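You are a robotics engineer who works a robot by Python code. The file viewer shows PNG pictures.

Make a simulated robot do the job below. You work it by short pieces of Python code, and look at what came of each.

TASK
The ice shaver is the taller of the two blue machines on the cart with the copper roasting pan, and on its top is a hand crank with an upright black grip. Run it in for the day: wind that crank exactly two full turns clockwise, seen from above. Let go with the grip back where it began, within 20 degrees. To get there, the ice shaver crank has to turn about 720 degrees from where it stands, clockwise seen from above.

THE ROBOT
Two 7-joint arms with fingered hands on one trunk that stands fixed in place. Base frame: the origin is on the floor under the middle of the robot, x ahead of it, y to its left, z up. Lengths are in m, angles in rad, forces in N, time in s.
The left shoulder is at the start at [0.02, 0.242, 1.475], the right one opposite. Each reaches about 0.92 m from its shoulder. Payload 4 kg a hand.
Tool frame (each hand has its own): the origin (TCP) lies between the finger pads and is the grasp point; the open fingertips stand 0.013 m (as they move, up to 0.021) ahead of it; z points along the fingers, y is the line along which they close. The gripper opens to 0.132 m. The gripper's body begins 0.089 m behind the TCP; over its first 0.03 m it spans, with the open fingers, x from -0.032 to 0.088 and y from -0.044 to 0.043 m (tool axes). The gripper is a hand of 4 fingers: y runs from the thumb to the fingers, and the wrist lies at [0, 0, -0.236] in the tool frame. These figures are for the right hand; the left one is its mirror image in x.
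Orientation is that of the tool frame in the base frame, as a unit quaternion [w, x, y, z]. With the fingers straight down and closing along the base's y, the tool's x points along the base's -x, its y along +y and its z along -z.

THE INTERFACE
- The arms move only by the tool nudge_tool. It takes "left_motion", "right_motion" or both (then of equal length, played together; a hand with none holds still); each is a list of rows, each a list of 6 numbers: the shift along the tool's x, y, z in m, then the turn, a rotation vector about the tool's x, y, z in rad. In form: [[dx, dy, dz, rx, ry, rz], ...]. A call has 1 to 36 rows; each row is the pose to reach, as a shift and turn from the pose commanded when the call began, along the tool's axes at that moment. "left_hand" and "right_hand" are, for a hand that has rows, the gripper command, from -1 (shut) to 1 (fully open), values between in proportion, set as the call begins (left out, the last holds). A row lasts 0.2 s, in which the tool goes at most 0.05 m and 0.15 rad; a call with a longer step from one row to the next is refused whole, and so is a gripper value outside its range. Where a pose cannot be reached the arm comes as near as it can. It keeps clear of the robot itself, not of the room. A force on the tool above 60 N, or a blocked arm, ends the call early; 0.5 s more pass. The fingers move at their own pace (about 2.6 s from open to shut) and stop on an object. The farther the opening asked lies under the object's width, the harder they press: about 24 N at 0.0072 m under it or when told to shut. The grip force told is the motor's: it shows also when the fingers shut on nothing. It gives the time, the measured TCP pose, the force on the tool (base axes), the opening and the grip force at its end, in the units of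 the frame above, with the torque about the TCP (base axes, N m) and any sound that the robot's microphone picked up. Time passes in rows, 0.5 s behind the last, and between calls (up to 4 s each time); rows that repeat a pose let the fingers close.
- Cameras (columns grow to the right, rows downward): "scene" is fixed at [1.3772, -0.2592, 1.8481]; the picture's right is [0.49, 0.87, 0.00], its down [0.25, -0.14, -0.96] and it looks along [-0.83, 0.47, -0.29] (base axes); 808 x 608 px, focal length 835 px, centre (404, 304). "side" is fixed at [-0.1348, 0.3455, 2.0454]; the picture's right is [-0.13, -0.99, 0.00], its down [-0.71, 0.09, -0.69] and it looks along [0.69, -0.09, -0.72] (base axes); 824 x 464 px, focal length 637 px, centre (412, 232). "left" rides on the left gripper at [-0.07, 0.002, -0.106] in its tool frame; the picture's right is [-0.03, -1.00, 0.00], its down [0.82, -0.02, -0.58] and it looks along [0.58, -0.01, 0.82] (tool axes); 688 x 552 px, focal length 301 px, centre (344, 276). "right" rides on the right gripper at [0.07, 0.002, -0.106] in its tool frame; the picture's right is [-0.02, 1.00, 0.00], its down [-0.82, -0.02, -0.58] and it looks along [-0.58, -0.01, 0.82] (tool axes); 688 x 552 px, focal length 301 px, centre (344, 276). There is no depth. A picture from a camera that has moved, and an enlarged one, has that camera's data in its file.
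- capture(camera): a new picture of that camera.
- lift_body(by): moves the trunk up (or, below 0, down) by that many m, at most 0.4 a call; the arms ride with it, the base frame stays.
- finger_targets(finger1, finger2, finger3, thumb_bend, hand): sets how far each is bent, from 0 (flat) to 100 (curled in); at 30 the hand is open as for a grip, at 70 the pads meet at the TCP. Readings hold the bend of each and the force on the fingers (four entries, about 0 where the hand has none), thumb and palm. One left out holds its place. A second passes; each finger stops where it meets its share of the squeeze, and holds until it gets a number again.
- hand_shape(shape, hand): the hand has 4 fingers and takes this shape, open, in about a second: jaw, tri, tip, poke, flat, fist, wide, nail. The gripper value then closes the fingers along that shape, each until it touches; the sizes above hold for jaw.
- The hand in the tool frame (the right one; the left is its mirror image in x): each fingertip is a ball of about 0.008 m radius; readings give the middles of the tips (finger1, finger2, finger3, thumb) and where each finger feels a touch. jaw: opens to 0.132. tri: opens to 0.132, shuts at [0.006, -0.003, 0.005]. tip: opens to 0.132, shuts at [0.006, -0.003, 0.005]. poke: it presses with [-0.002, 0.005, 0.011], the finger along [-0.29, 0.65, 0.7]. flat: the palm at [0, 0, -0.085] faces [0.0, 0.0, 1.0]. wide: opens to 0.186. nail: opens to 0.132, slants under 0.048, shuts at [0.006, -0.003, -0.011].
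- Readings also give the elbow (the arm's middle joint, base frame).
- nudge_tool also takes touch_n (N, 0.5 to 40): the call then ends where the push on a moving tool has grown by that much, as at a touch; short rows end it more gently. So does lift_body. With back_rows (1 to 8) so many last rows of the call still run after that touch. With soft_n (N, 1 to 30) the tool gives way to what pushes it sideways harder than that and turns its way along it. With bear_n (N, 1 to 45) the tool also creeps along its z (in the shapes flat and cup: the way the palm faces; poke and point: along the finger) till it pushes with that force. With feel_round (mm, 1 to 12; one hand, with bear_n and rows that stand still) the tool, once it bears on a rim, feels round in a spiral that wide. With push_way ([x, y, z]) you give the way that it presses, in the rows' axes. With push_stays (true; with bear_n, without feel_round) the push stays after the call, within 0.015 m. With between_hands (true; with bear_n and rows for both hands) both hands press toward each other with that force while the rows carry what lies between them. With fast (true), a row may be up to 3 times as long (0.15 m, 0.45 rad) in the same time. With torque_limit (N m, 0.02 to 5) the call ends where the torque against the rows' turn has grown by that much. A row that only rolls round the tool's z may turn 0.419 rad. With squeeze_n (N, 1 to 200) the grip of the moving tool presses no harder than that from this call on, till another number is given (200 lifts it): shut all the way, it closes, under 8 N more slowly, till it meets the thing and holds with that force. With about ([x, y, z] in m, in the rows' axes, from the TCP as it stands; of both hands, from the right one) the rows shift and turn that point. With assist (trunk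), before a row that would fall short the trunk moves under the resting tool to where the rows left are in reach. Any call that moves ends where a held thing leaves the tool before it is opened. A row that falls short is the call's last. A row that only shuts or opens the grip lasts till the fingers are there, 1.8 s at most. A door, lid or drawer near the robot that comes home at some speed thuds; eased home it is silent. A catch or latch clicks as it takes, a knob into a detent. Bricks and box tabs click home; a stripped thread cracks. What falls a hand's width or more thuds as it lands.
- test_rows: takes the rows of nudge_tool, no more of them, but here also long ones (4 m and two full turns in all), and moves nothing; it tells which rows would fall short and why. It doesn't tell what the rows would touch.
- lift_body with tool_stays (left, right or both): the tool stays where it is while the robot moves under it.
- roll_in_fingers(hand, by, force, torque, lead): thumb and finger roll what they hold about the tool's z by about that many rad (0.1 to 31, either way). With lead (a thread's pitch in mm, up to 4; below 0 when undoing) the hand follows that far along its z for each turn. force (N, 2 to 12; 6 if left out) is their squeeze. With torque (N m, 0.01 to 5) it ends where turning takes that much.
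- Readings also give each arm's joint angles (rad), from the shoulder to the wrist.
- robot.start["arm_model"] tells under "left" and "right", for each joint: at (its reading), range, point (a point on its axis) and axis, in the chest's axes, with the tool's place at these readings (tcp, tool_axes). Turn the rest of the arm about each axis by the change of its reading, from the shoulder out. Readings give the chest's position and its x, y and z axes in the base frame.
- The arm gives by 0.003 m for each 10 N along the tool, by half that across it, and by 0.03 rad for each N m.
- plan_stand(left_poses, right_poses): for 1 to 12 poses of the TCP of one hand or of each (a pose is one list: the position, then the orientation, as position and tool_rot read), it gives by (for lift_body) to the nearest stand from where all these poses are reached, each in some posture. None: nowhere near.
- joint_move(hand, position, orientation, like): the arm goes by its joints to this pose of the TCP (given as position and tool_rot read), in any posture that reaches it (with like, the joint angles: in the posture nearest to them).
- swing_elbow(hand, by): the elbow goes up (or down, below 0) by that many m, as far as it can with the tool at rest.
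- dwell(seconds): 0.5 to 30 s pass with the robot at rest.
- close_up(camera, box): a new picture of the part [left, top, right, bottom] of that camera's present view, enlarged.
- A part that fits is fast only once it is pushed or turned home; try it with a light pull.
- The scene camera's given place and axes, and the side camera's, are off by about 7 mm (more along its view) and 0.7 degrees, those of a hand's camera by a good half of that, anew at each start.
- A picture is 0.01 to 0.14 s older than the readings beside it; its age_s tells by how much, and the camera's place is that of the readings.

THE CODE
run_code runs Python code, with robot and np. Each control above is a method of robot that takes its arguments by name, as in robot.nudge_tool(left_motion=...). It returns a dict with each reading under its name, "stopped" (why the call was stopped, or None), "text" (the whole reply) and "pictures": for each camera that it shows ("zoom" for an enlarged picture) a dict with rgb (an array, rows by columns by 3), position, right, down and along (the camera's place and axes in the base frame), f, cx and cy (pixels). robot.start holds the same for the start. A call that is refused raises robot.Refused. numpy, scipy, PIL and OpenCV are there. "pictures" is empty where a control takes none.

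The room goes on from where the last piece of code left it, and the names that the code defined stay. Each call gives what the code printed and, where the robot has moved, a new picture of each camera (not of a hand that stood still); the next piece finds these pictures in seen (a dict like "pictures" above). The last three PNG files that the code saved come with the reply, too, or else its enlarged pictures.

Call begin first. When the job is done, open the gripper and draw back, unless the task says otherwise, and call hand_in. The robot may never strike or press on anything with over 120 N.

Request:
begin()

```text
The code runs in /workdir/runs/start0.
clock: 0.0
left_position: [0.3323, 0.4278, 1.6347]
left_tool_rot: [0.0, 0.001, 1.0, 0.0]
left_force: [-0.1, -0.5, 0.2]
left_torque: [0.02, 0.02, 0.02]
left_opening: 0.132
left_grip_force: 0.0
left_shape: jaw
left_bend: [30.0, 30.0, 30.0, 30.0]
left_finger forces: [0.0, 0.0, 0.1, 0.0, 0.0, 0.0]
left_fingertips: [[-0.0186, 0.0737, 0.0052], [0.0184, 0.0741, 0.0056], [0.0177, -0.0742, 0.0045], [-0.018, -0.074, 0.0049]]
left_joint angles: [0.044, 2.375, 0.382, 1.508, -0.73, 1.922, -1.33]
left_elbow: [0.0371, 0.4792, 1.737]
right_position: [0.3978, 0.0402, 1.5962]
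right_tool_rot: [0.0, 0.001, 1.0, 0.0]
right_force: [0.4, -0.2, 0.2]
right_torque: [0.0, 0.01, -0.01]
right_opening: 0.1319
right_grip_force: 0.0
right_shape: jaw
right_bend: [30.0, 30.0, 30.0, 30.0]
right_finger forces: [0.0, 0.0, 0.0, 0.0, 0.0, 0.0]
right_fingertips: [[0.0177, 0.0738, 0.0044], [-0.0184, 0.0742, 0.0047], [-0.0185, -0.0741, 0.0046], [0.0188, -0.0735, 0.005]]
right_joint angles: [2.203, 0.075, -1.356, 1.223, 2.122, -1.983, -0.232]
right_elbow: [0.3061, -0.2405, 1.6882]
trunk travel left (down, up): [-0.7, 0.055]
chest position: [-0.0001, -0.0007, 1.4731]
chest axes: [[1.0, 0.0, -0.0016], [0.0, 1.0, 0.0], [0.0016, 0.0, 1.0]]
at 0 s; pictures: scene, right, left, side
```

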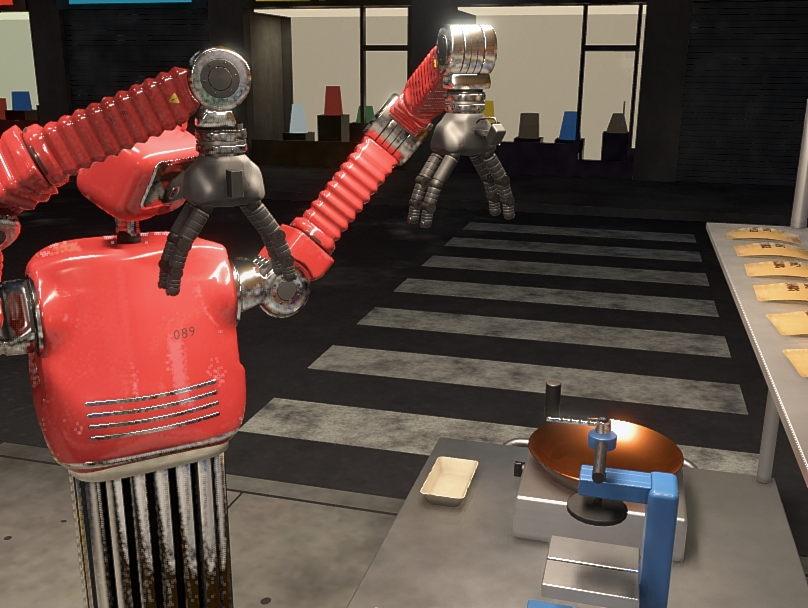

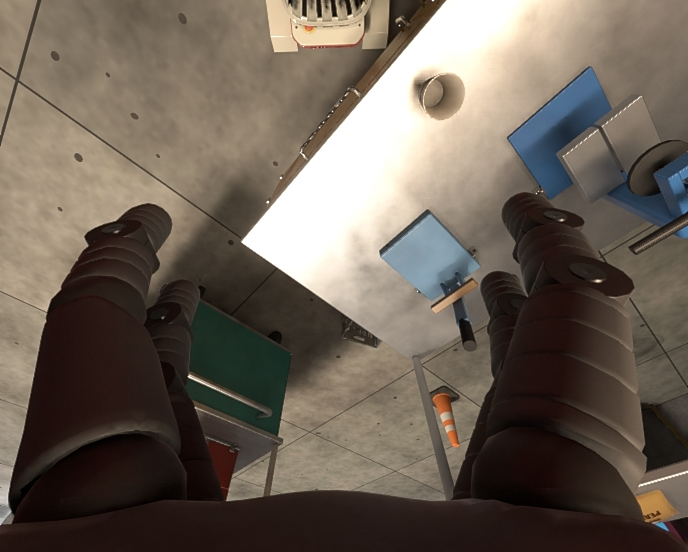

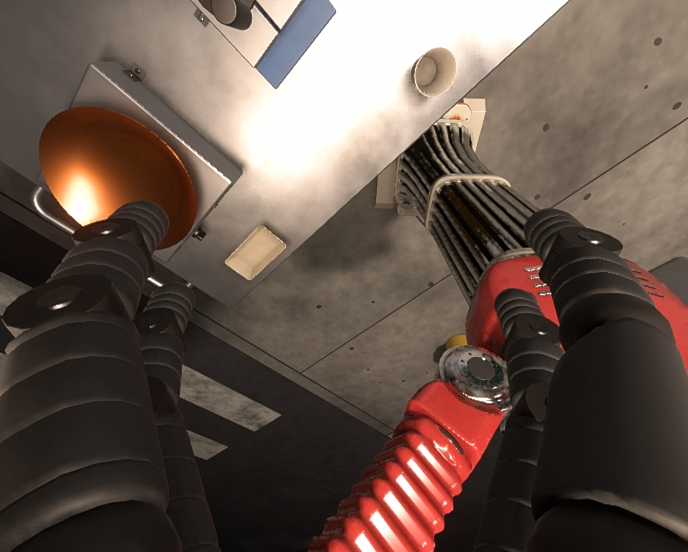

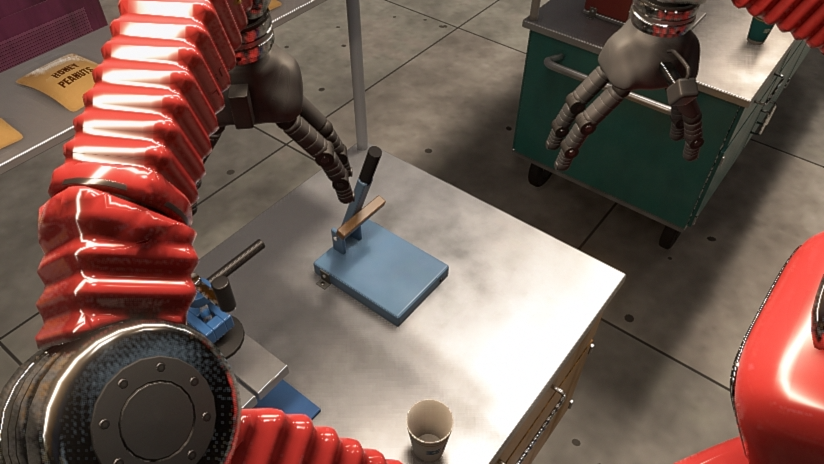

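```python
import numpy as np, json
from PIL import Image
print(robot.start.keys())
print(robot.start['arm_model'])
for k,v in robot.start['pictures'].items():
    print(k,{a:b for a,b in v.items() if a!='rgb'})
z1=robot.close_up(camera='scene',box=[500,360,720,608])
z2=robot.close_up(camera='side',box=[150,210,330,400])
print(z1['text']); print(z2['text'])
```

```text
dict_keys(['stopped', 'text', 'clock', 'left_position', 'left_tool_rot', 'left_force', 'left_torque', 'left_opening', 'left_grip_force', 'left_shape', 'left_bend', 'left_finger forces', 'left_fingertips', 'left_joint angles', 'left_elbow', 'right_position', 'right_tool_rot', 'right_force', 'right_torque', 'right_opening', 'right_grip_force', 'right_shape', 'right_bend', 'right_finger forces', 'right_fingertips', 'right_joint angles', 'right_elbow', 'trunk travel left (down, up)', 'chest position', 'chest axes', 'pictures', 'arm_model'])
{'left': {'at': [0.04398, 2.37574, 0.38258, 1.50709, -0.73025, 1.92143, -1.32942], 'range': [[-1.15192, 2.96706], [-0.40143, 2.56563], [-2.56563, 2.56563], [0.03491, 2.51327], [-2.86234, 2.86234], [-2.00713, 2.00713], [-3.00197, 3.00197]], 'point': [[0.0191, 0.1703, 0.0015], [0.0191, 0.2423, 0.0015], [0.0157, 0.3158, 0.0779], [0.036, 0.4791, 0.2654], [0.1284, 0.4775, 0.323], [0.3306, 0.4277, 0.3996], [0.3307, 0.4277, 0.3446]], 'axis': [[0.0, -1.0, 0.0], [0.999, 0.0, 0.0446], [0.0322, -0.6931, -0.7201], [0.4017, 0.6687, -0.6257], [-0.9113, 0.2245, -0.3452], [0.239, 0.971, 0.0005], [-0.0019, -0.0001, 1.0]], 'slides': [False, False, False, False, False, False, False], 'tcp': [0.3311, 0.4277, 0.1633], 'tool_axes': [[-1.0, -0.0001, -0.0019], [-0.0001, 1.0, 0.0001], [0.0019, 0.0001, -1.0]]}, 'right': {'at': [2.20191, 0.0754, -1.35664, 1.22417, 2.12197, -1.98357, -0.23265], 'range':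 [[-1.15192, 2.96706], [-0.40143, 2.56563], [-2.56563, 2.56563], [0.03491, 2.51327], [-2.86234, 2.86234], [-2.00713, 2.00713], [-3.00197, 3.00197]], 'point': [[0.0191, -0.1705, 0.0015], [0.0191, -0.2425, 0.0015], [0.1045, -0.2505, 0.064], [0.3016, -0.2391, 0.2163], [0.3477, -0.1584, 0.2732], [0.3946, 0.0393, 0.3624], [0.3947, 0.0394, 0.3074]], 'axis': [[0.0, -1.0, 0.0], [0.5905, 0.0, -0.807], [0.8047, -0.0753, 0.5888], [-0.5899, -0.2119, 0.7792], [0.2112, 0.8909, 0.4022], [0.9729, -0.2314, 0.0015], [0.0018, 0.0008, -1.0]], 'slides': [False, False, False, False, False, False, False], 'tcp': [0.395, 0.0395, 0.1261], 'tool_axes': [[-1.0, 0.0009, -0.0018], [0.0009, 1.0, 0.0008], [0.0018, 0.0008, -1.0]]}}
scene {'position': array([ 1.3772, -0.2592,  1.8481]), 'right': array([0.4932, 0.8699, 0.    ]), 'down': array([ 0.2491, -0.1412, -0.9581]), 'along': array([-0.8335,  0.4725, -0.2864]), 'f': 835.2, 'cx': 404.0, 'cy': 304.0, 'age_s': 0.091}
right {'position': array([0.3291, 0.0407, 1.7026]), 'right': array([2.550e-02, 9.997e-01, 8.000e-04]), 'down': array([ 0.8162, -0.0213,  0.5775]), 'along': array([ 0.5773, -0.0141, -0.8165]), 'f': 301.3, 'cx': 344.0, 'cy': 276.0, 'age_s': 0.093}
left {'position': array([0.4025, 0.4308, 1.7409]), 'right': array([ 2.530e-02, -9.997e-01,  4.000e-04]), 'down': array([-0.8155, -0.0204,  0.5784]), 'along': array([-0.5782, -0.015 , -0.8157]), 'f': 301.3, 'cx': 344.0, 'cy': 276.0, 'age_s': 0.098}
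side {'position': array([-0.1348,  0.3455,  2.0454]), 'right': array([-0.1257, -0.9921,  0.    ]), 'down': array([-0.715 ,  0.0906, -0.6932]), 'along': array([ 0.6877, -0.0871, -0.7208]), 'f': 637.4, 'cx': 412.0, 'cy': 232.0, 'age_s': 0.107}
2.45 times; it has an f, cx and cy of its own
2.44 times; it has an f, cx and cy of its own
at 0 s; pictures: 002_zoom.png, 003_zoom.png
```

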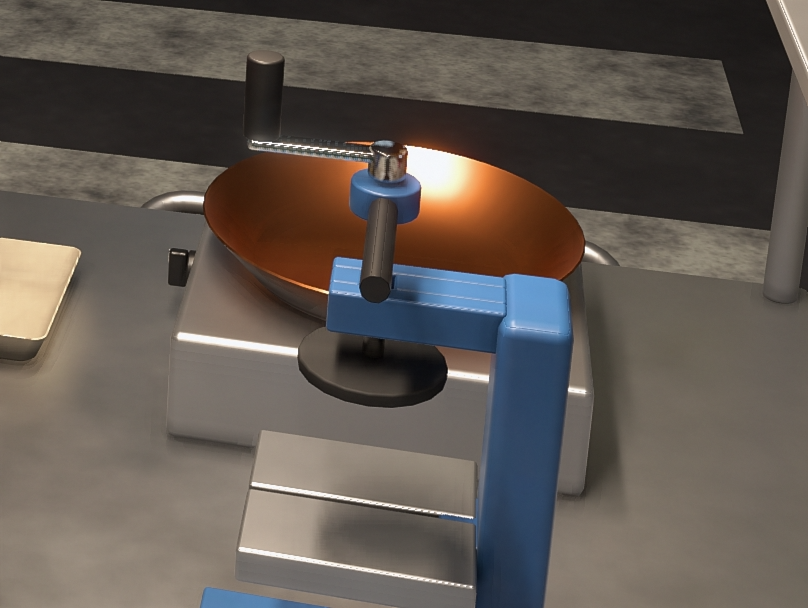

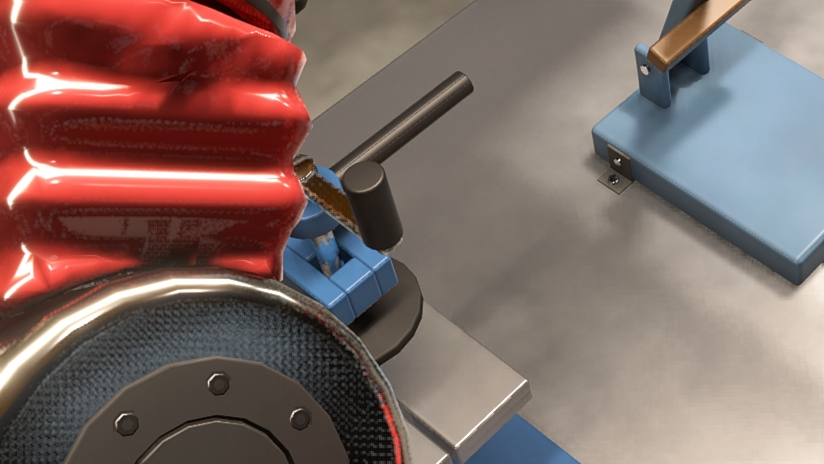

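```python
def ray(p,u,v):
    d=np.array(p['along'])+np.array(p['right'])*(u-p['cx'])/p['f']+np.array(p['down'])*(v-p['cy'])/p['f']
    return np.array(p['position']), d/np.linalg.norm(d)
def tri(*obs):
    A=np.zeros((3,3));b=np.zeros(3)
    rs=[ray(*o) for o in obs]
    for o,d in rs:
        M=np.eye(3)-np.outer(d,d);A+=M;b+=M@o
    x=np.linalg.solve(A,b)
    return x,[float(np.linalg.norm(np.cross(x-o,d))) for o,d in rs]
def proj(p,x):
    r=np.array(x)-p['position']
    z=r@p['along']
    return np.array([p['cx']+p['f']*(r@p['right'])/z,p['cy']+p['f']*(r@p['down'])/z])
def onz(p,u,v,z):
    o,d=ray(p,u,v);return o+d*(z-o[2])/d[2]
np.set_printoptions(precision=4,suppress=True)
a=z1['pictures']['zoom'];b=z2['pictures']['zoom']
print('grip top',tri((a,265,57),(b,362,177)))
print('grip bottom',tri((a,264,140),(b,384,237)))
print('rod end',tri((a,375,289),(b,464,81)))
print('hub top',tri((a,388,146),(b,301,160)))
P=robot.start['pictures']
print('rod end',tri((a,375,289),(b,464,81),(P['right'],633,249)))
```

```text
grip top (array([0.4494, 0.5349, 1.3644]), [0.003767339628159627, 0.003767339628159708])
grip bottom (array([0.4513, 0.5353, 1.3076]), [0.002754312326053917, 0.002754312326053986])
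rod end (array([0.5977, 0.4983, 1.281 ]), [0.0029719985025681, 0.0029719985025681603])
hub top (array([0.5094, 0.5866, 1.3158]), [0.0038312133685703487, 0.003831213368570054])
rod end (array([0.5925, 0.5007, 1.2803]), [0.003617992206460535, 0.006198995735708914, 0.005820162674532824])
at 0 s; pictures: none, as the robot has not moved
```

```python
def plane(p,a,b):
    o,d1=ray(p,*a);_,d2=ray(p,*b);n=np.cross(d1,d2);n/=np.linalg.norm(n);return n,n@o
n,c=plane(P['side'],(0,165),(313,0))
for uv in [(707,223),(760,360),(807,470)]:
    o,d=ray(P['scene'],*uv);t=(c-n@o)/(n@d);print(o+t*d)
hub=np.array([0.51,0.587])
poses=[[hub[0]+0.08*np.cos(t),hub[1]+0.08*np.sin(t),1.345,0,0,1,0] for t in np.linspace(0,2*np.pi,8,endpoint=False)]
r=robot.plan_stand(left_poses=poses);print(r['text'])
r=robot.capture(camera='side');Image.fromarray(r['pictures']['side']['rgb']).resize((1648,928)).save('s.png')
```

```text
[0.2548 1.0667 1.5281]
[0.8145 0.5144 1.5228]
[0.9988 0.3396 1.5177]
by: None
at 0 s; pictures: scene, side, s.png
```

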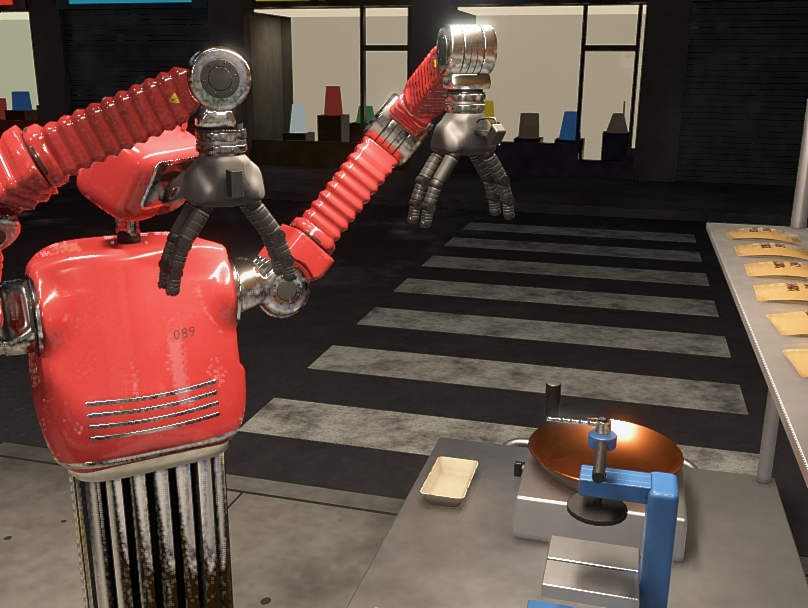

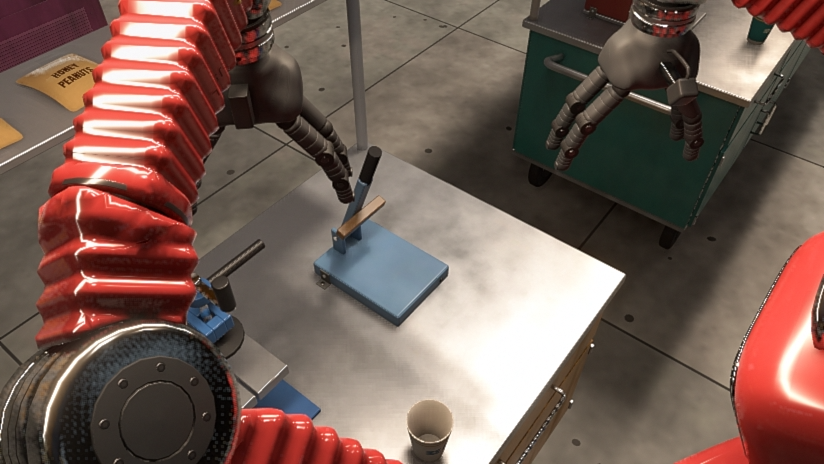

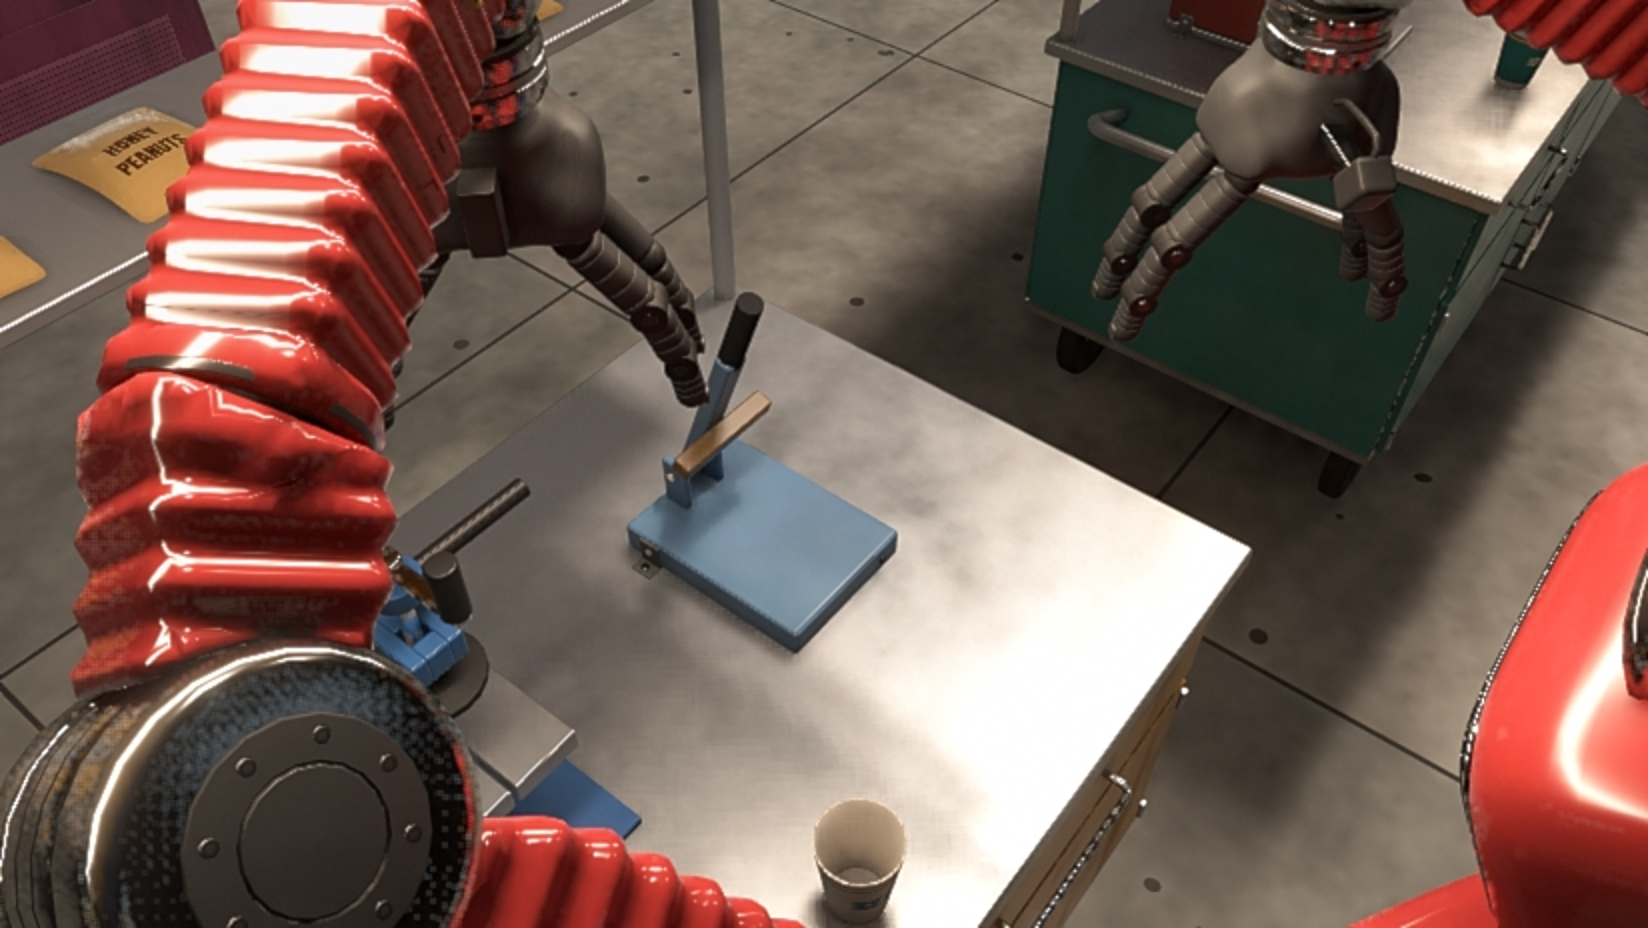

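```python
from scipy.spatial.transform import Rotation as Rot, Slerp
def q2R(q): return Rot.from_quat([q[1],q[2],q[3],q[0]]).as_matrix()
def R2q(R):
    q=Rot.from_matrix(R).as_quat();return [float(q[3]),float(q[0]),float(q[1]),float(q[2])]
def orient(az,t):
    az=np.radians(az);t=np.radians(t)
    z=np.array([np.sin(t)*np.cos(az),np.sin(t)*np.sin(az),-np.cos(t)])
    y=np.array([-np.sin(az),np.cos(az),0]);x=np.cross(y,z)
    return np.column_stack([x,y,z])
def rel(p0,R0,p,R):
    return [float(v) for v in np.r_[R0.T@(np.array(p)-p0),Rot.from_matrix(R0.T@R).as_rotvec()]]
def line_rows(p0,R0,p,R,step=0.025,astep=0.08):
    full=np.array(rel(p0,R0,p,R))
    n=int(max(1,np.ceil(np.linalg.norm(full[:3])/step),np.ceil(np.linalg.norm(full[3:])/astep)))
    return [list(full*(i+1)/n) for i in range(n)]
cp=np.array(robot.start['left_position']);cR=q2R(robot.start['left_tool_rot'])
for az,t in [(40,15),(40,20),(40,30),(20,25)]:
    Rg=orient(az,t)
    rows=[rel(cp,cR,[0.45,0.535,1.48],Rg),rel(cp,cR,[0.45,0.535,1.34],Rg)]
    for k in range(1,17):
        th=np.radians(-139)-k*np.pi/8
        rows.append(rel(cp,cR,[hub[0]+0.08*np.cos(th),hub[1]+0.08*np.sin(th),1.34],Rg))
    print(az,t,robot.test_rows(left_motion=rows)['text'])
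```

```text
40 15 every row is in reach
left fingertips at the last pose, as now bent (base frame): [[0.416, 0.603, 1.341], [0.39, 0.581, 1.331], [0.485, 0.468, 1.331], [0.512, 0.49, 1.341]]
40 20 every row is in reach
left fingertips at the last pose, as now bent (base frame): [[0.416, 0.603, 1.342], [0.39, 0.581, 1.33], [0.486, 0.468, 1.33], [0.512, 0.49, 1.342]]
40 30 every row is in reach
left fingertips at the last pose, as now bent (base frame): [[0.416, 0.603, 1.345], [0.392, 0.583, 1.327], [0.487, 0.47, 1.327], [0.511, 0.49, 1.345]]
20 25 every row is in reach
left fingertips at the last pose, as now bent (base frame): [[0.441, 0.611, 1.344], [0.411, 0.599, 1.329], [0.462, 0.46, 1.329], [0.492, 0.472, 1.344]]
at 0 s; pictures: scene, side
```

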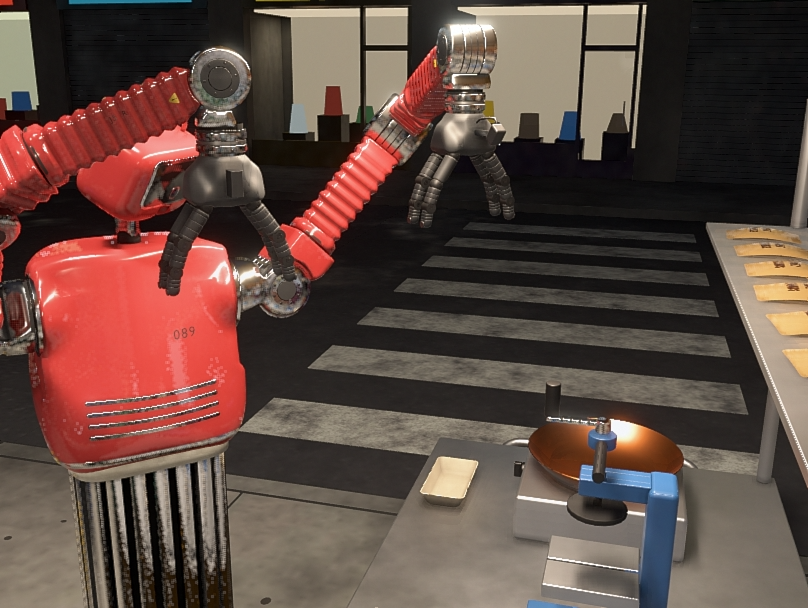

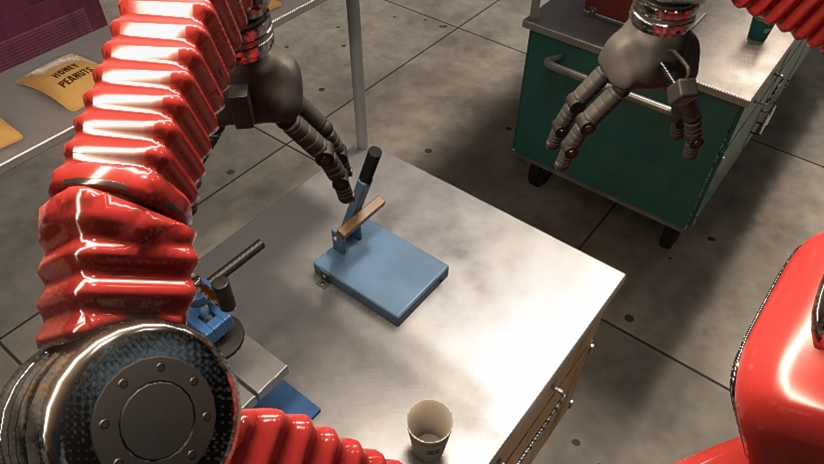

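```python
Rg=orient(40,18)
def brief(r):
    print('stopped',r['stopped'],'| pos',r['left_position'],'F',r['left_force'],'T',r['left_torque'],'open',r['left_opening'],'grip',r['left_grip_force'],'j',r['left_joint angles'],'elbow',r['left_elbow'])
def goto(p,R=None,step=0.025,**kw):
    global cp,cR
    R=cR if R is None else R
    rows=line_rows(cp,cR,p,R,step)
    rows.append(rows[-1])
    r=robot.nudge_tool(left_motion=rows,**kw)
    if r['stopped'] is None: cp=np.array(p,float);cR=R
    else: cp=np.array(r['left_position']);cR=q2R(r['left_tool_rot'])
    brief(r);return r
r=goto([0.475,0.56,1.47],Rg)
print(r['text'])
V1=r['pictures']
```

```text
stopped None | pos [0.4737, 0.5609, 1.4716] F [0.0, -0.3, 0.2] T [-0.02, 0.04, -0.03] open 0.132 grip 0.1 j [-0.175, 2.269, 0.134, 1.543, -1.107, 1.295, -0.77] elbow [0.0888, 0.5132, 1.6959]
clock: 3.6
left_position: [0.4737, 0.5609, 1.4716]
left_tool_rot: [0.146, -0.338, 0.928, 0.054]
left_force: [0.0, -0.3, 0.2]
left_torque: [-0.02, 0.04, -0.03]
left_opening: 0.132
left_grip_force: 0.1
left_shape: jaw
left_bend: [30.0, 30.0, 30.0, 30.0]
left_finger forces: [0.0, 0.0, 0.1, 0.0, 0.0, 0.0]
left_fingertips: [[-0.0186, 0.0737, 0.0052], [0.0184, 0.0741, 0.0056], [0.0177, -0.0742, 0.0045], [-0.018, -0.074, 0.0049]]
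left_joint angles: [-0.175, 2.269, 0.134, 1.543, -1.107, 1.295, -0.77]
left_elbow: [0.0888, 0.5132, 1.6959]
right_position: [0.3979, 0.0403, 1.5957]
right_tool_rot: [-0.001, 0.0, 1.0, 0.0]
right_force: [0.1, -0.4, -0.4]
right_torque: [-0.01, -0.04, 0.0]
right_opening: 0.1319
right_grip_force: 0.0
right_shape: jaw
right_bend: [30.0, 30.0, 30.0, 30.0]
right_finger forces: [0.0, 0.0, 0.1, 0.0, 0.0, 0.1]
right_fingertips: [[0.0177, 0.0738, 0.0044], [-0.0184, 0.0742, 0.0047], [-0.0185, -0.0741, 0.0046], [0.0188, -0.0735, 0.005]]
right_joint angles: [2.201, 0.075, -1.356, 1.225, 2.122, -1.983, -0.232]
right_elbow: [0.3061, -0.2405, 1.6882]
left joints allow a turn about the tool's z of: [2.269, -3.84]
trunk travel left (down, up): [-0.7, 0.055]
chest position: [-0.0, -0.0007, 1.4731]
chest axes: [[1.0, 0.0, -0.0016], [0.0, 1.0, -0.0001], [0.0016, 0.0001, 1.0]]
at 4 s; pictures: scene, left, side
```

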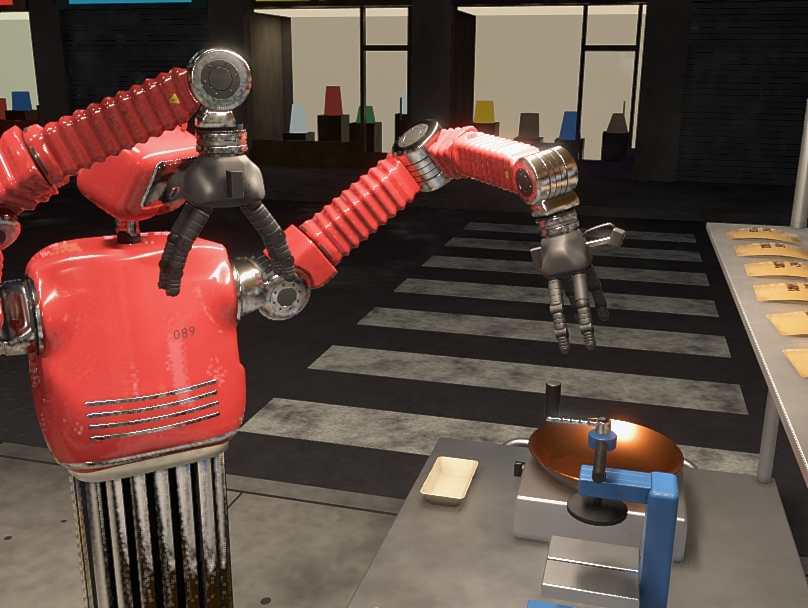

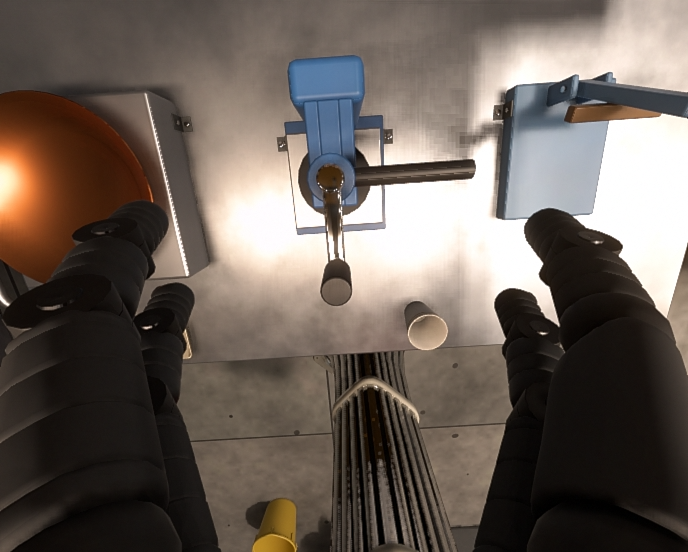

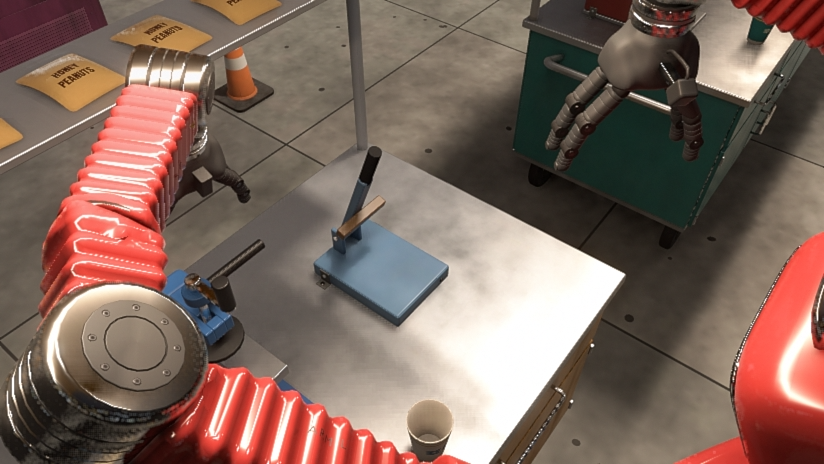

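```python
A1=robot.close_up(camera='left',box=[240,150,440,310])['pictures']['zoom']
A2=robot.close_up(camera='scene',box=[520,365,640,455])['pictures']['zoom']
A3=robot.close_up(camera='side',box=[150,250,275,320])['pictures']['zoom']
for A in (A1,A2,A3): print({a:b for a,b in A.items() if a!='rgb'},A['rgb'].shape)
```

```text
{'position': array([0.4976, 0.5839, 1.5949]), 'right': array([ 0.6611, -0.7502,  0.0069]), 'down': array([-0.7172, -0.6293,  0.2995]), 'along': array([-0.2205, -0.203 , -0.954 ]), 'f': 1036.6, 'cx': 357.8, 'cy': 434.2, 'age_s': 0.114} (552, 688, 3)
{'position': array([ 1.3772, -0.2592,  1.8481]), 'right': array([0.4932, 0.8699, 0.    ]), 'down': array([ 0.2491, -0.1412, -0.9581]), 'along': array([-0.8335,  0.4725, -0.2864]), 'f': 5623.9, 'cx': -781.1, 'cy': -409.7, 'age_s': 0.106} (608, 808, 3)
{'position': array([-0.1348,  0.3455,  2.0454]), 'right': array([-0.1257, -0.9921,  0.    ]), 'down': array([-0.715 ,  0.0906, -0.6932]), 'along': array([ 0.6877, -0.0871, -0.7208]), 'f': 4201.8, 'cx': 1727.1, 'cy': -117.4, 'age_s': 0.09} (464, 824, 3)
at 4 s; pictures: 014_zoom.png, 015_zoom.png, 016_zoom.png
```

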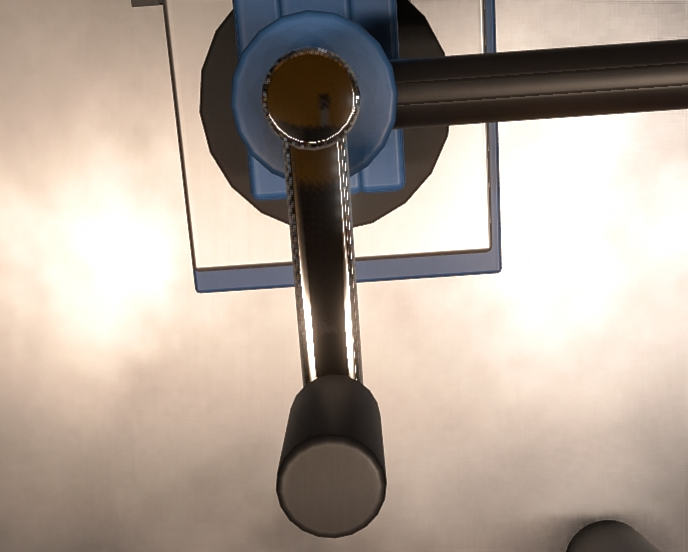

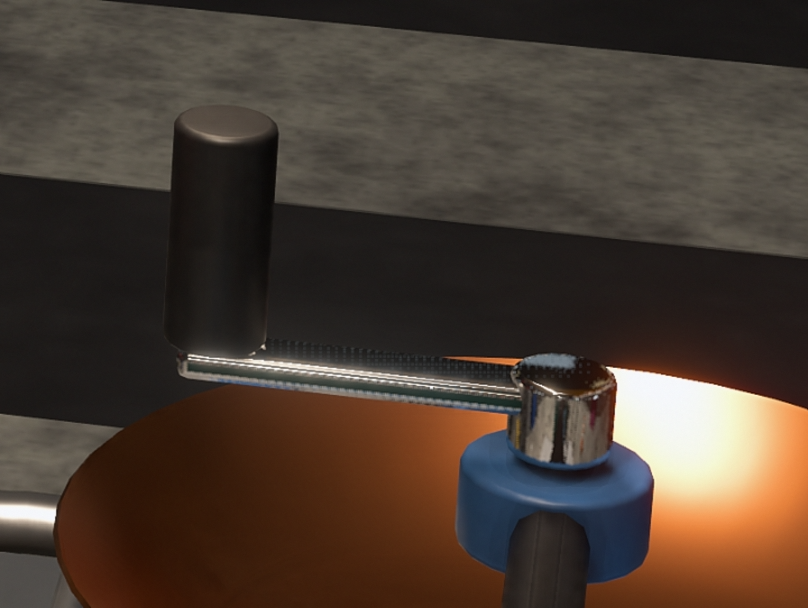

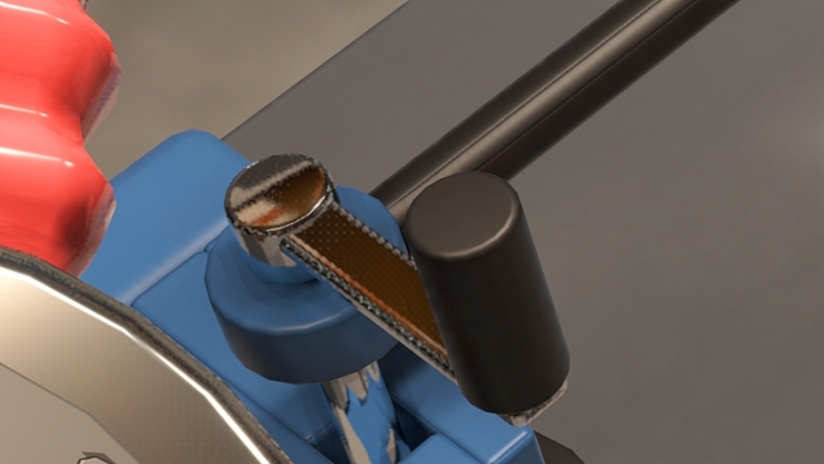

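```python
print('grip',tri((A1,331,486),(A2,226,124),(A3,462,214)))
print('hub',tri((A1,311,98),(A2,564,375),(A3,279,193)))
print('grip',tri((A1,331,486),(A2,226,124)))
print('hub',tri((A1,311,98),(A2,564,375)))
ty=Rg[:,1]
r=goto(np.array([0.475,0.56,1.45])-0.07*ty)
pl=r['pictures']['left']
g=proj(pl,[0.45,0.535,1.364]);h=proj(pl,[0.51,0.587,1.316]);m=(g+h)/2;print(g,h)
B1=robot.close_up(camera='left',box=[int(m[0]-110),int(m[1]-88),int(m[0]+110),int(m[1]+88)])['pictures']['zoom']
r=goto(np.array([0.475,0.56,1.45])+0.07*ty)
pl=r['pictures']['left']
g=proj(pl,[0.45,0.535,1.364]);h=proj(pl,[0.51,0.587,1.316]);m=(g+h)/2;print(g,h)
B2=robot.close_up(camera='left',box=[int(m[0]-110),int(m[1]-88),int(m[0]+110),int(m[1]+88)])['pictures']['zoom']
```

```text
grip (array([0.4413, 0.5343, 1.3681]), [0.009462229239110678, 0.008398977901527339, 0.006408110906960796])
hub (array([0.4998, 0.5921, 1.3125]), [0.007039089896936215, 0.0052183710053601015, 0.006958308197092555])
grip (array([0.435 , 0.5351, 1.3604]), [0.007038051047615061, 0.00703805104761493])
hub (array([0.4941, 0.5951, 1.3041]), [0.0020976453683213144, 0.0020976453683211175])
stopped None | pos [0.5212, 0.5059, 1.4502] F [-0.2, 0.0, -0.2] T [-0.03, 0.0, 0.03] open 0.132 grip 0.0 j [-0.363, 2.36, 0.258, 1.527, -1.077, 1.225, -0.658] elbow [0.1385, 0.4868, 1.7035]
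Traceback (most recent call last):
  File "code7", line 8, in <module>
    pl=r['pictures']['left']
       ~~~~~~~~~~~~~^^^^^^^^
KeyError: 'left'
at 5 s; pictures: scene, left, side
```

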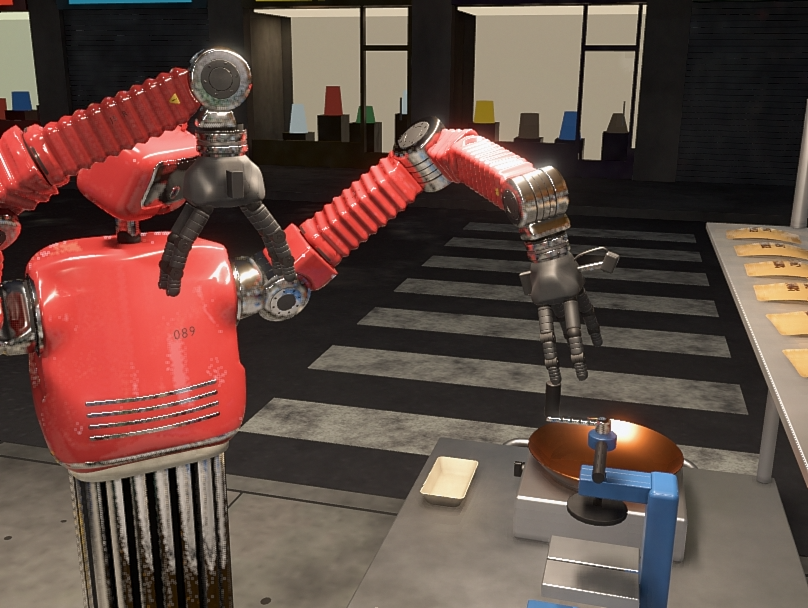

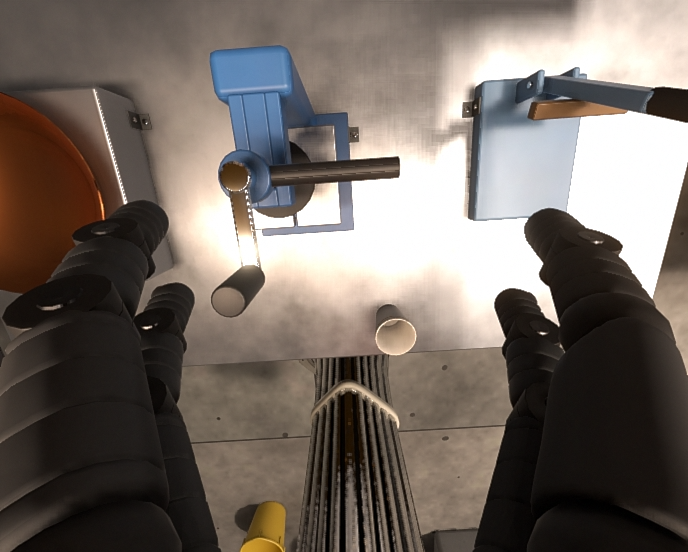

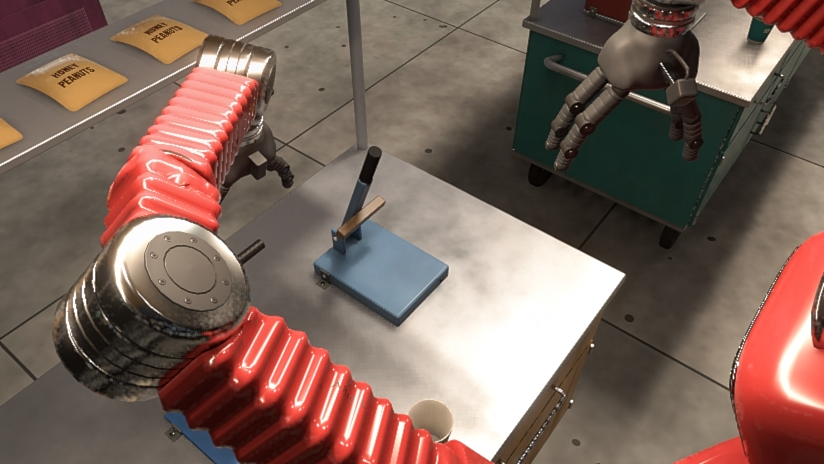

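```python
def look(w=110):
    pl=robot.capture(camera='left')['pictures']['left']
    g=proj(pl,[0.44,0.535,1.364]);h=proj(pl,[0.498,0.592,1.31]);m=(g+h)/2
    return robot.close_up(camera='left',box=[int(m[0]-w),int(m[1]-0.8*w),int(m[0]+w),int(m[1]+0.8*w)])['pictures']['zoom']
B1=look()
r=goto(np.array([0.475,0.56,1.45])+0.07*ty)
B2=look()
```

```text
stopped None | pos [0.4297, 0.6126, 1.4525] F [-0.3, 0.0, 0.8] T [0.0, 0.05, 0.01] open 0.132 grip 0.0 j [0.024, 2.129, -0.016, 1.588, -1.22, 1.335, -0.841] elbow [0.0455, 0.542, 1.6637]
at 7 s; pictures: scene, left, side, 020_zoom.png, 023_zoom.png
```

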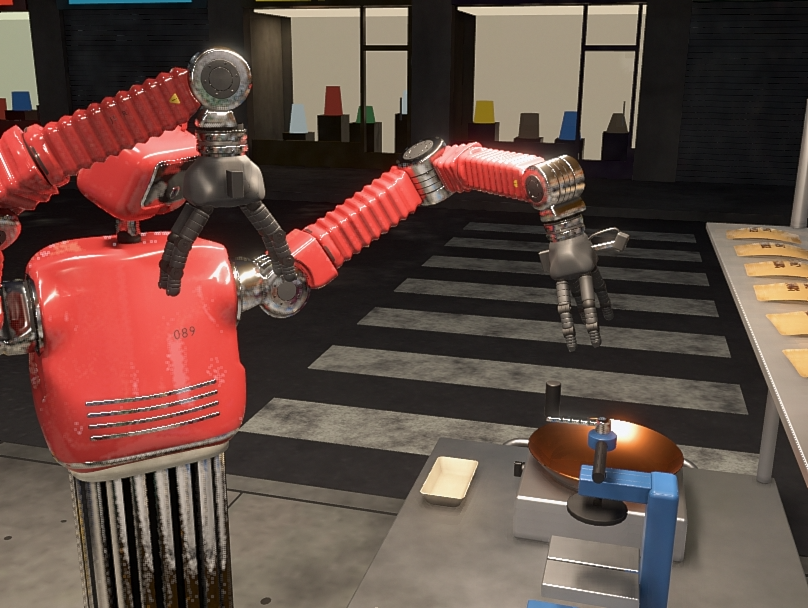

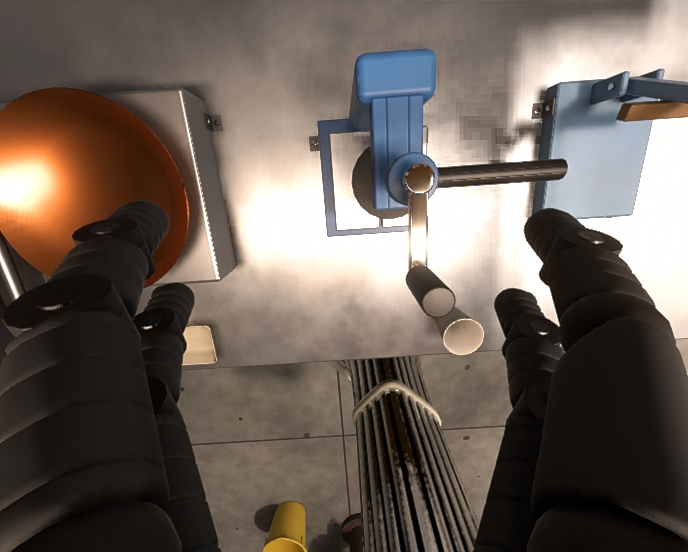

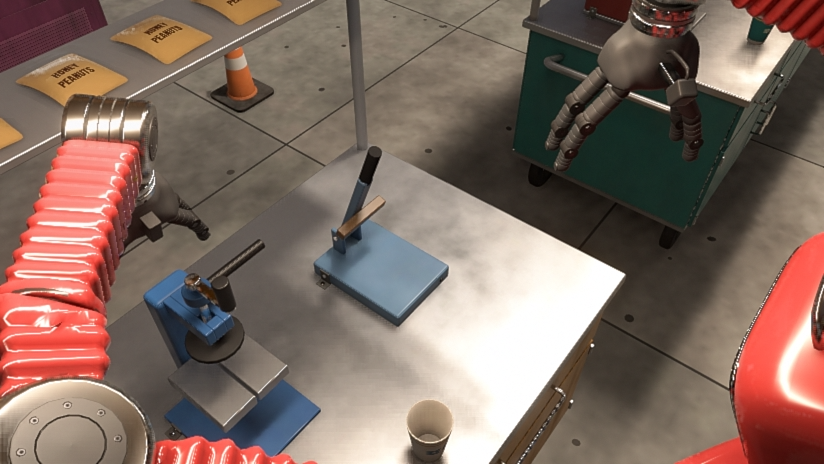

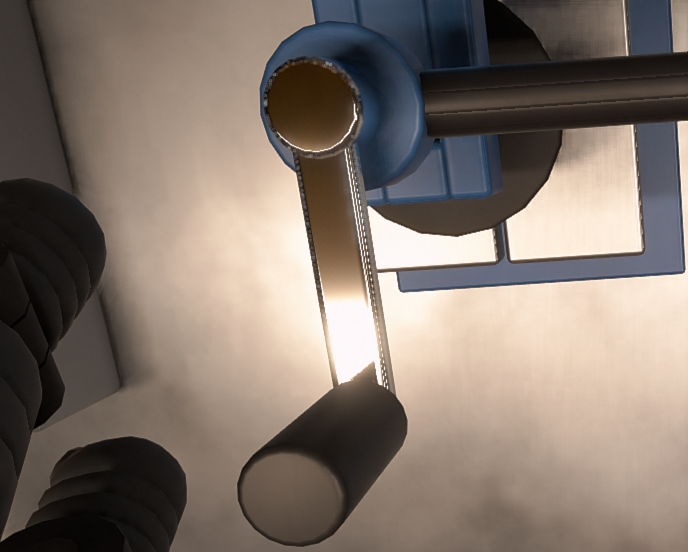

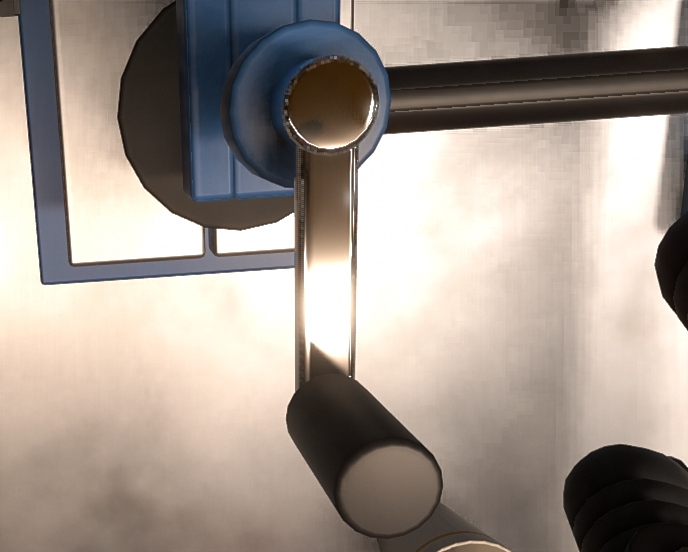

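```python
G,e=tri((A1,331,486),(B1,291,496),(B2,389,487));print('grip',G,e)
H,e=tri((A1,311,98),(B1,312,106),(B2,331,103));print('hub',H,e)
d=G-H;print('radius',np.hypot(*d[:2]),'angle',np.degrees(np.arctan2(d[1],d[0])))
print('grip dia',109/A1['f']*((G-A1['position'])@A1['along']))
print('hub dia',97/A1['f']*((H-A1['position'])@A1['along']))
# fingertips in the left picture, as a check on the camera
pl=robot.capture(camera='left')['pictures']['left']
Rm=q2R(r['left_tool_rot']);pm=np.array(r['left_position'])
for t in r['left_fingertips']: print(t,proj(pl,pm+Rm@np.array(t)))
print(Rm.T@(pl['position']-pm))
```

```text
grip [0.4382 0.5366 1.3867] [0.0011534515069532133, 0.00040941547674188864, 0.0014422666743968136]
hub [0.4943 0.5932 1.3329] [0.001243210543636247, 0.00023009669145899022, 0.0014009907383108948]
radius 0.07970522741199822 angle -134.75467549654627
grip dia 0.023271449986946392
hub dia 0.023278479095344674
[-0.0186, 0.0737, 0.0052] [163.6151 217.0266]
[0.0184, 0.0741, 0.0056] [188.3106 289.7798]
[0.0177, -0.0742, 0.0045] [502.7064 296.6406]
[-0.018, -0.074, 0.0049] [530.7345 227.5411]
[-0.0704  0.0029 -0.1064]
at 7 s; pictures: none, as the robot has not moved
```

```python
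from PIL import ImageDraw
S=robot.close_up(camera='scene',box=[490,290,690,440])['pictures']['zoom']
im=Image.fromarray(S['rgb']);dr=ImageDraw.Draw(im)
for x in [pm+Rm@np.array(t) for t in r['left_fingertips']]+[G,H]:
    u,v=proj(S,x);dr.ellipse([u-4,v-4,u+4,v+4],outline=(0,255,0));print(u,v)
im.save('a.png')
S2=robot.close_up(camera='side',box=[110,190,310,320])['pictures']['zoom']
im=Image.fromarray(S2['rgb']);dr=ImageDraw.Draw(im)
for x in [pm+Rm@np.array(t) for t in r['left_fingertips']]+[G,H]:
    u,v=proj(S2,x);dr.ellipse([u-4,v-4,u+4,v+4],outline=(0,255,0));print(u,v)
im.save('b.png')
```

```text
474.6864269461522 60.55916275205876
386.0675707426051 79.10248025894481
325.97778662464236 185.70076483185463
420.6871584752463 168.6966700784389
251.56182055903946 307.93057251547776
455.49343672081625 459.74381154509916
-59.77649697331253 330.35873512774765
3.997356088034394 409.2727164375859
381.1708602410416 168.24801137281827
320.31666335227055 103.1237930400026
434.52295557430443 321.4392818989038
333.71161388480516 313.6413066383269
at 7 s; pictures: a.png, b.png
```

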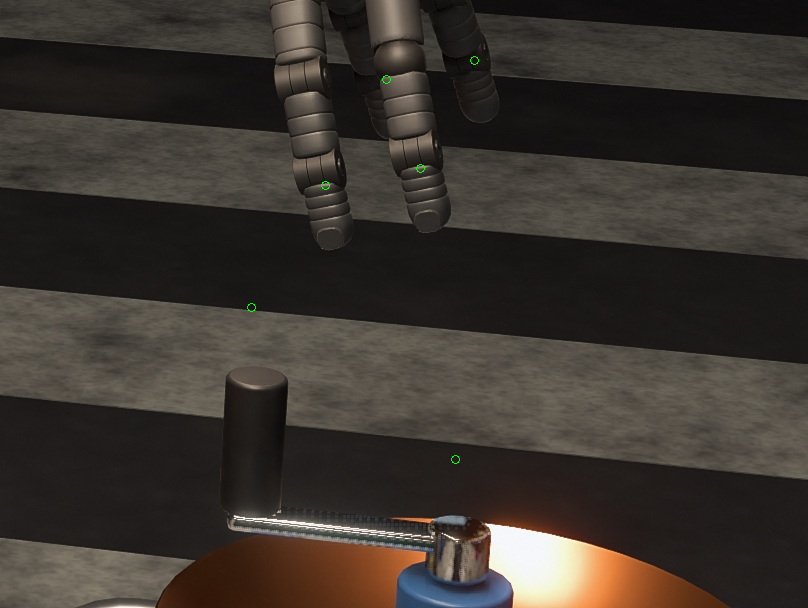

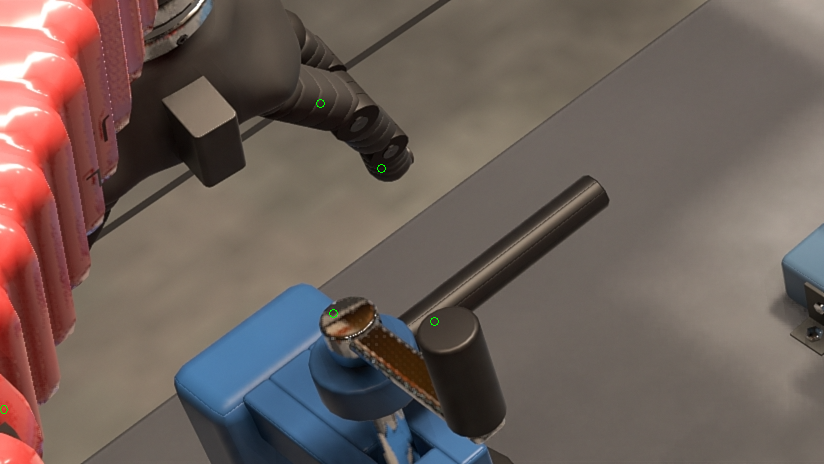

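```python
Sc=dict(S);Sc['cx']=S['cx']+6;Sc['cy']=S['cy']+43.5
G2,e=tri((A1,331,486),(Sc,256,378));print(G2,e)
H2,e=tri((A1,311,98),(Sc,461,528));print(H2,e)
d=G2-H2;print('radius',np.hypot(*d[:2]),np.degrees(np.arctan2(d[1],d[0])))
for (Z,g,h) in [(A1,(331,486),(311,98)),(B1,(291,496),(312,106)),(B2,(389,487),(331,103))]:
    gg=onz(Z,*g,G2[2]);hh=onz(Z,*h,H2[2]);print(gg,hh,np.hypot(*(gg-hh)[:2]))
print('grip dia',109/A1['f']*((G2-A1['position'])@A1['along']))
r=goto([0.437,0.535,1.42])
C1=look(130)
```

```text
[0.4359 0.5355 1.3763] [0.002372570377611014, 0.002372570377610974]
[0.4935 0.5935 1.3223] [0.0007421284669570651, 0.0007421284669572117]
radius 0.08177084327208574 -134.8316602426061
[0.434  0.5338 1.3763] [0.493  0.593  1.3223] 0.08355245434573565
[0.432  0.5366 1.3763] [0.492  0.5958 1.3223] 0.0842655297947798
[0.4386 0.532  1.3763] [0.4972 0.5922 1.3223] 0.0839895323164063
grip dia 0.024393084931725102
stopped None | pos [0.4362, 0.5343, 1.4193] F [1.1, -1.0, 0.3] T [-0.04, -0.03, -0.01] open 0.132 grip 0.0 j [-0.03, 2.182, 0.026, 1.817, -1.239, 1.241, -0.592] elbow [0.0577, 0.532, 1.6763]
at 8 s; pictures: scene, left, side, 030_zoom.png
```

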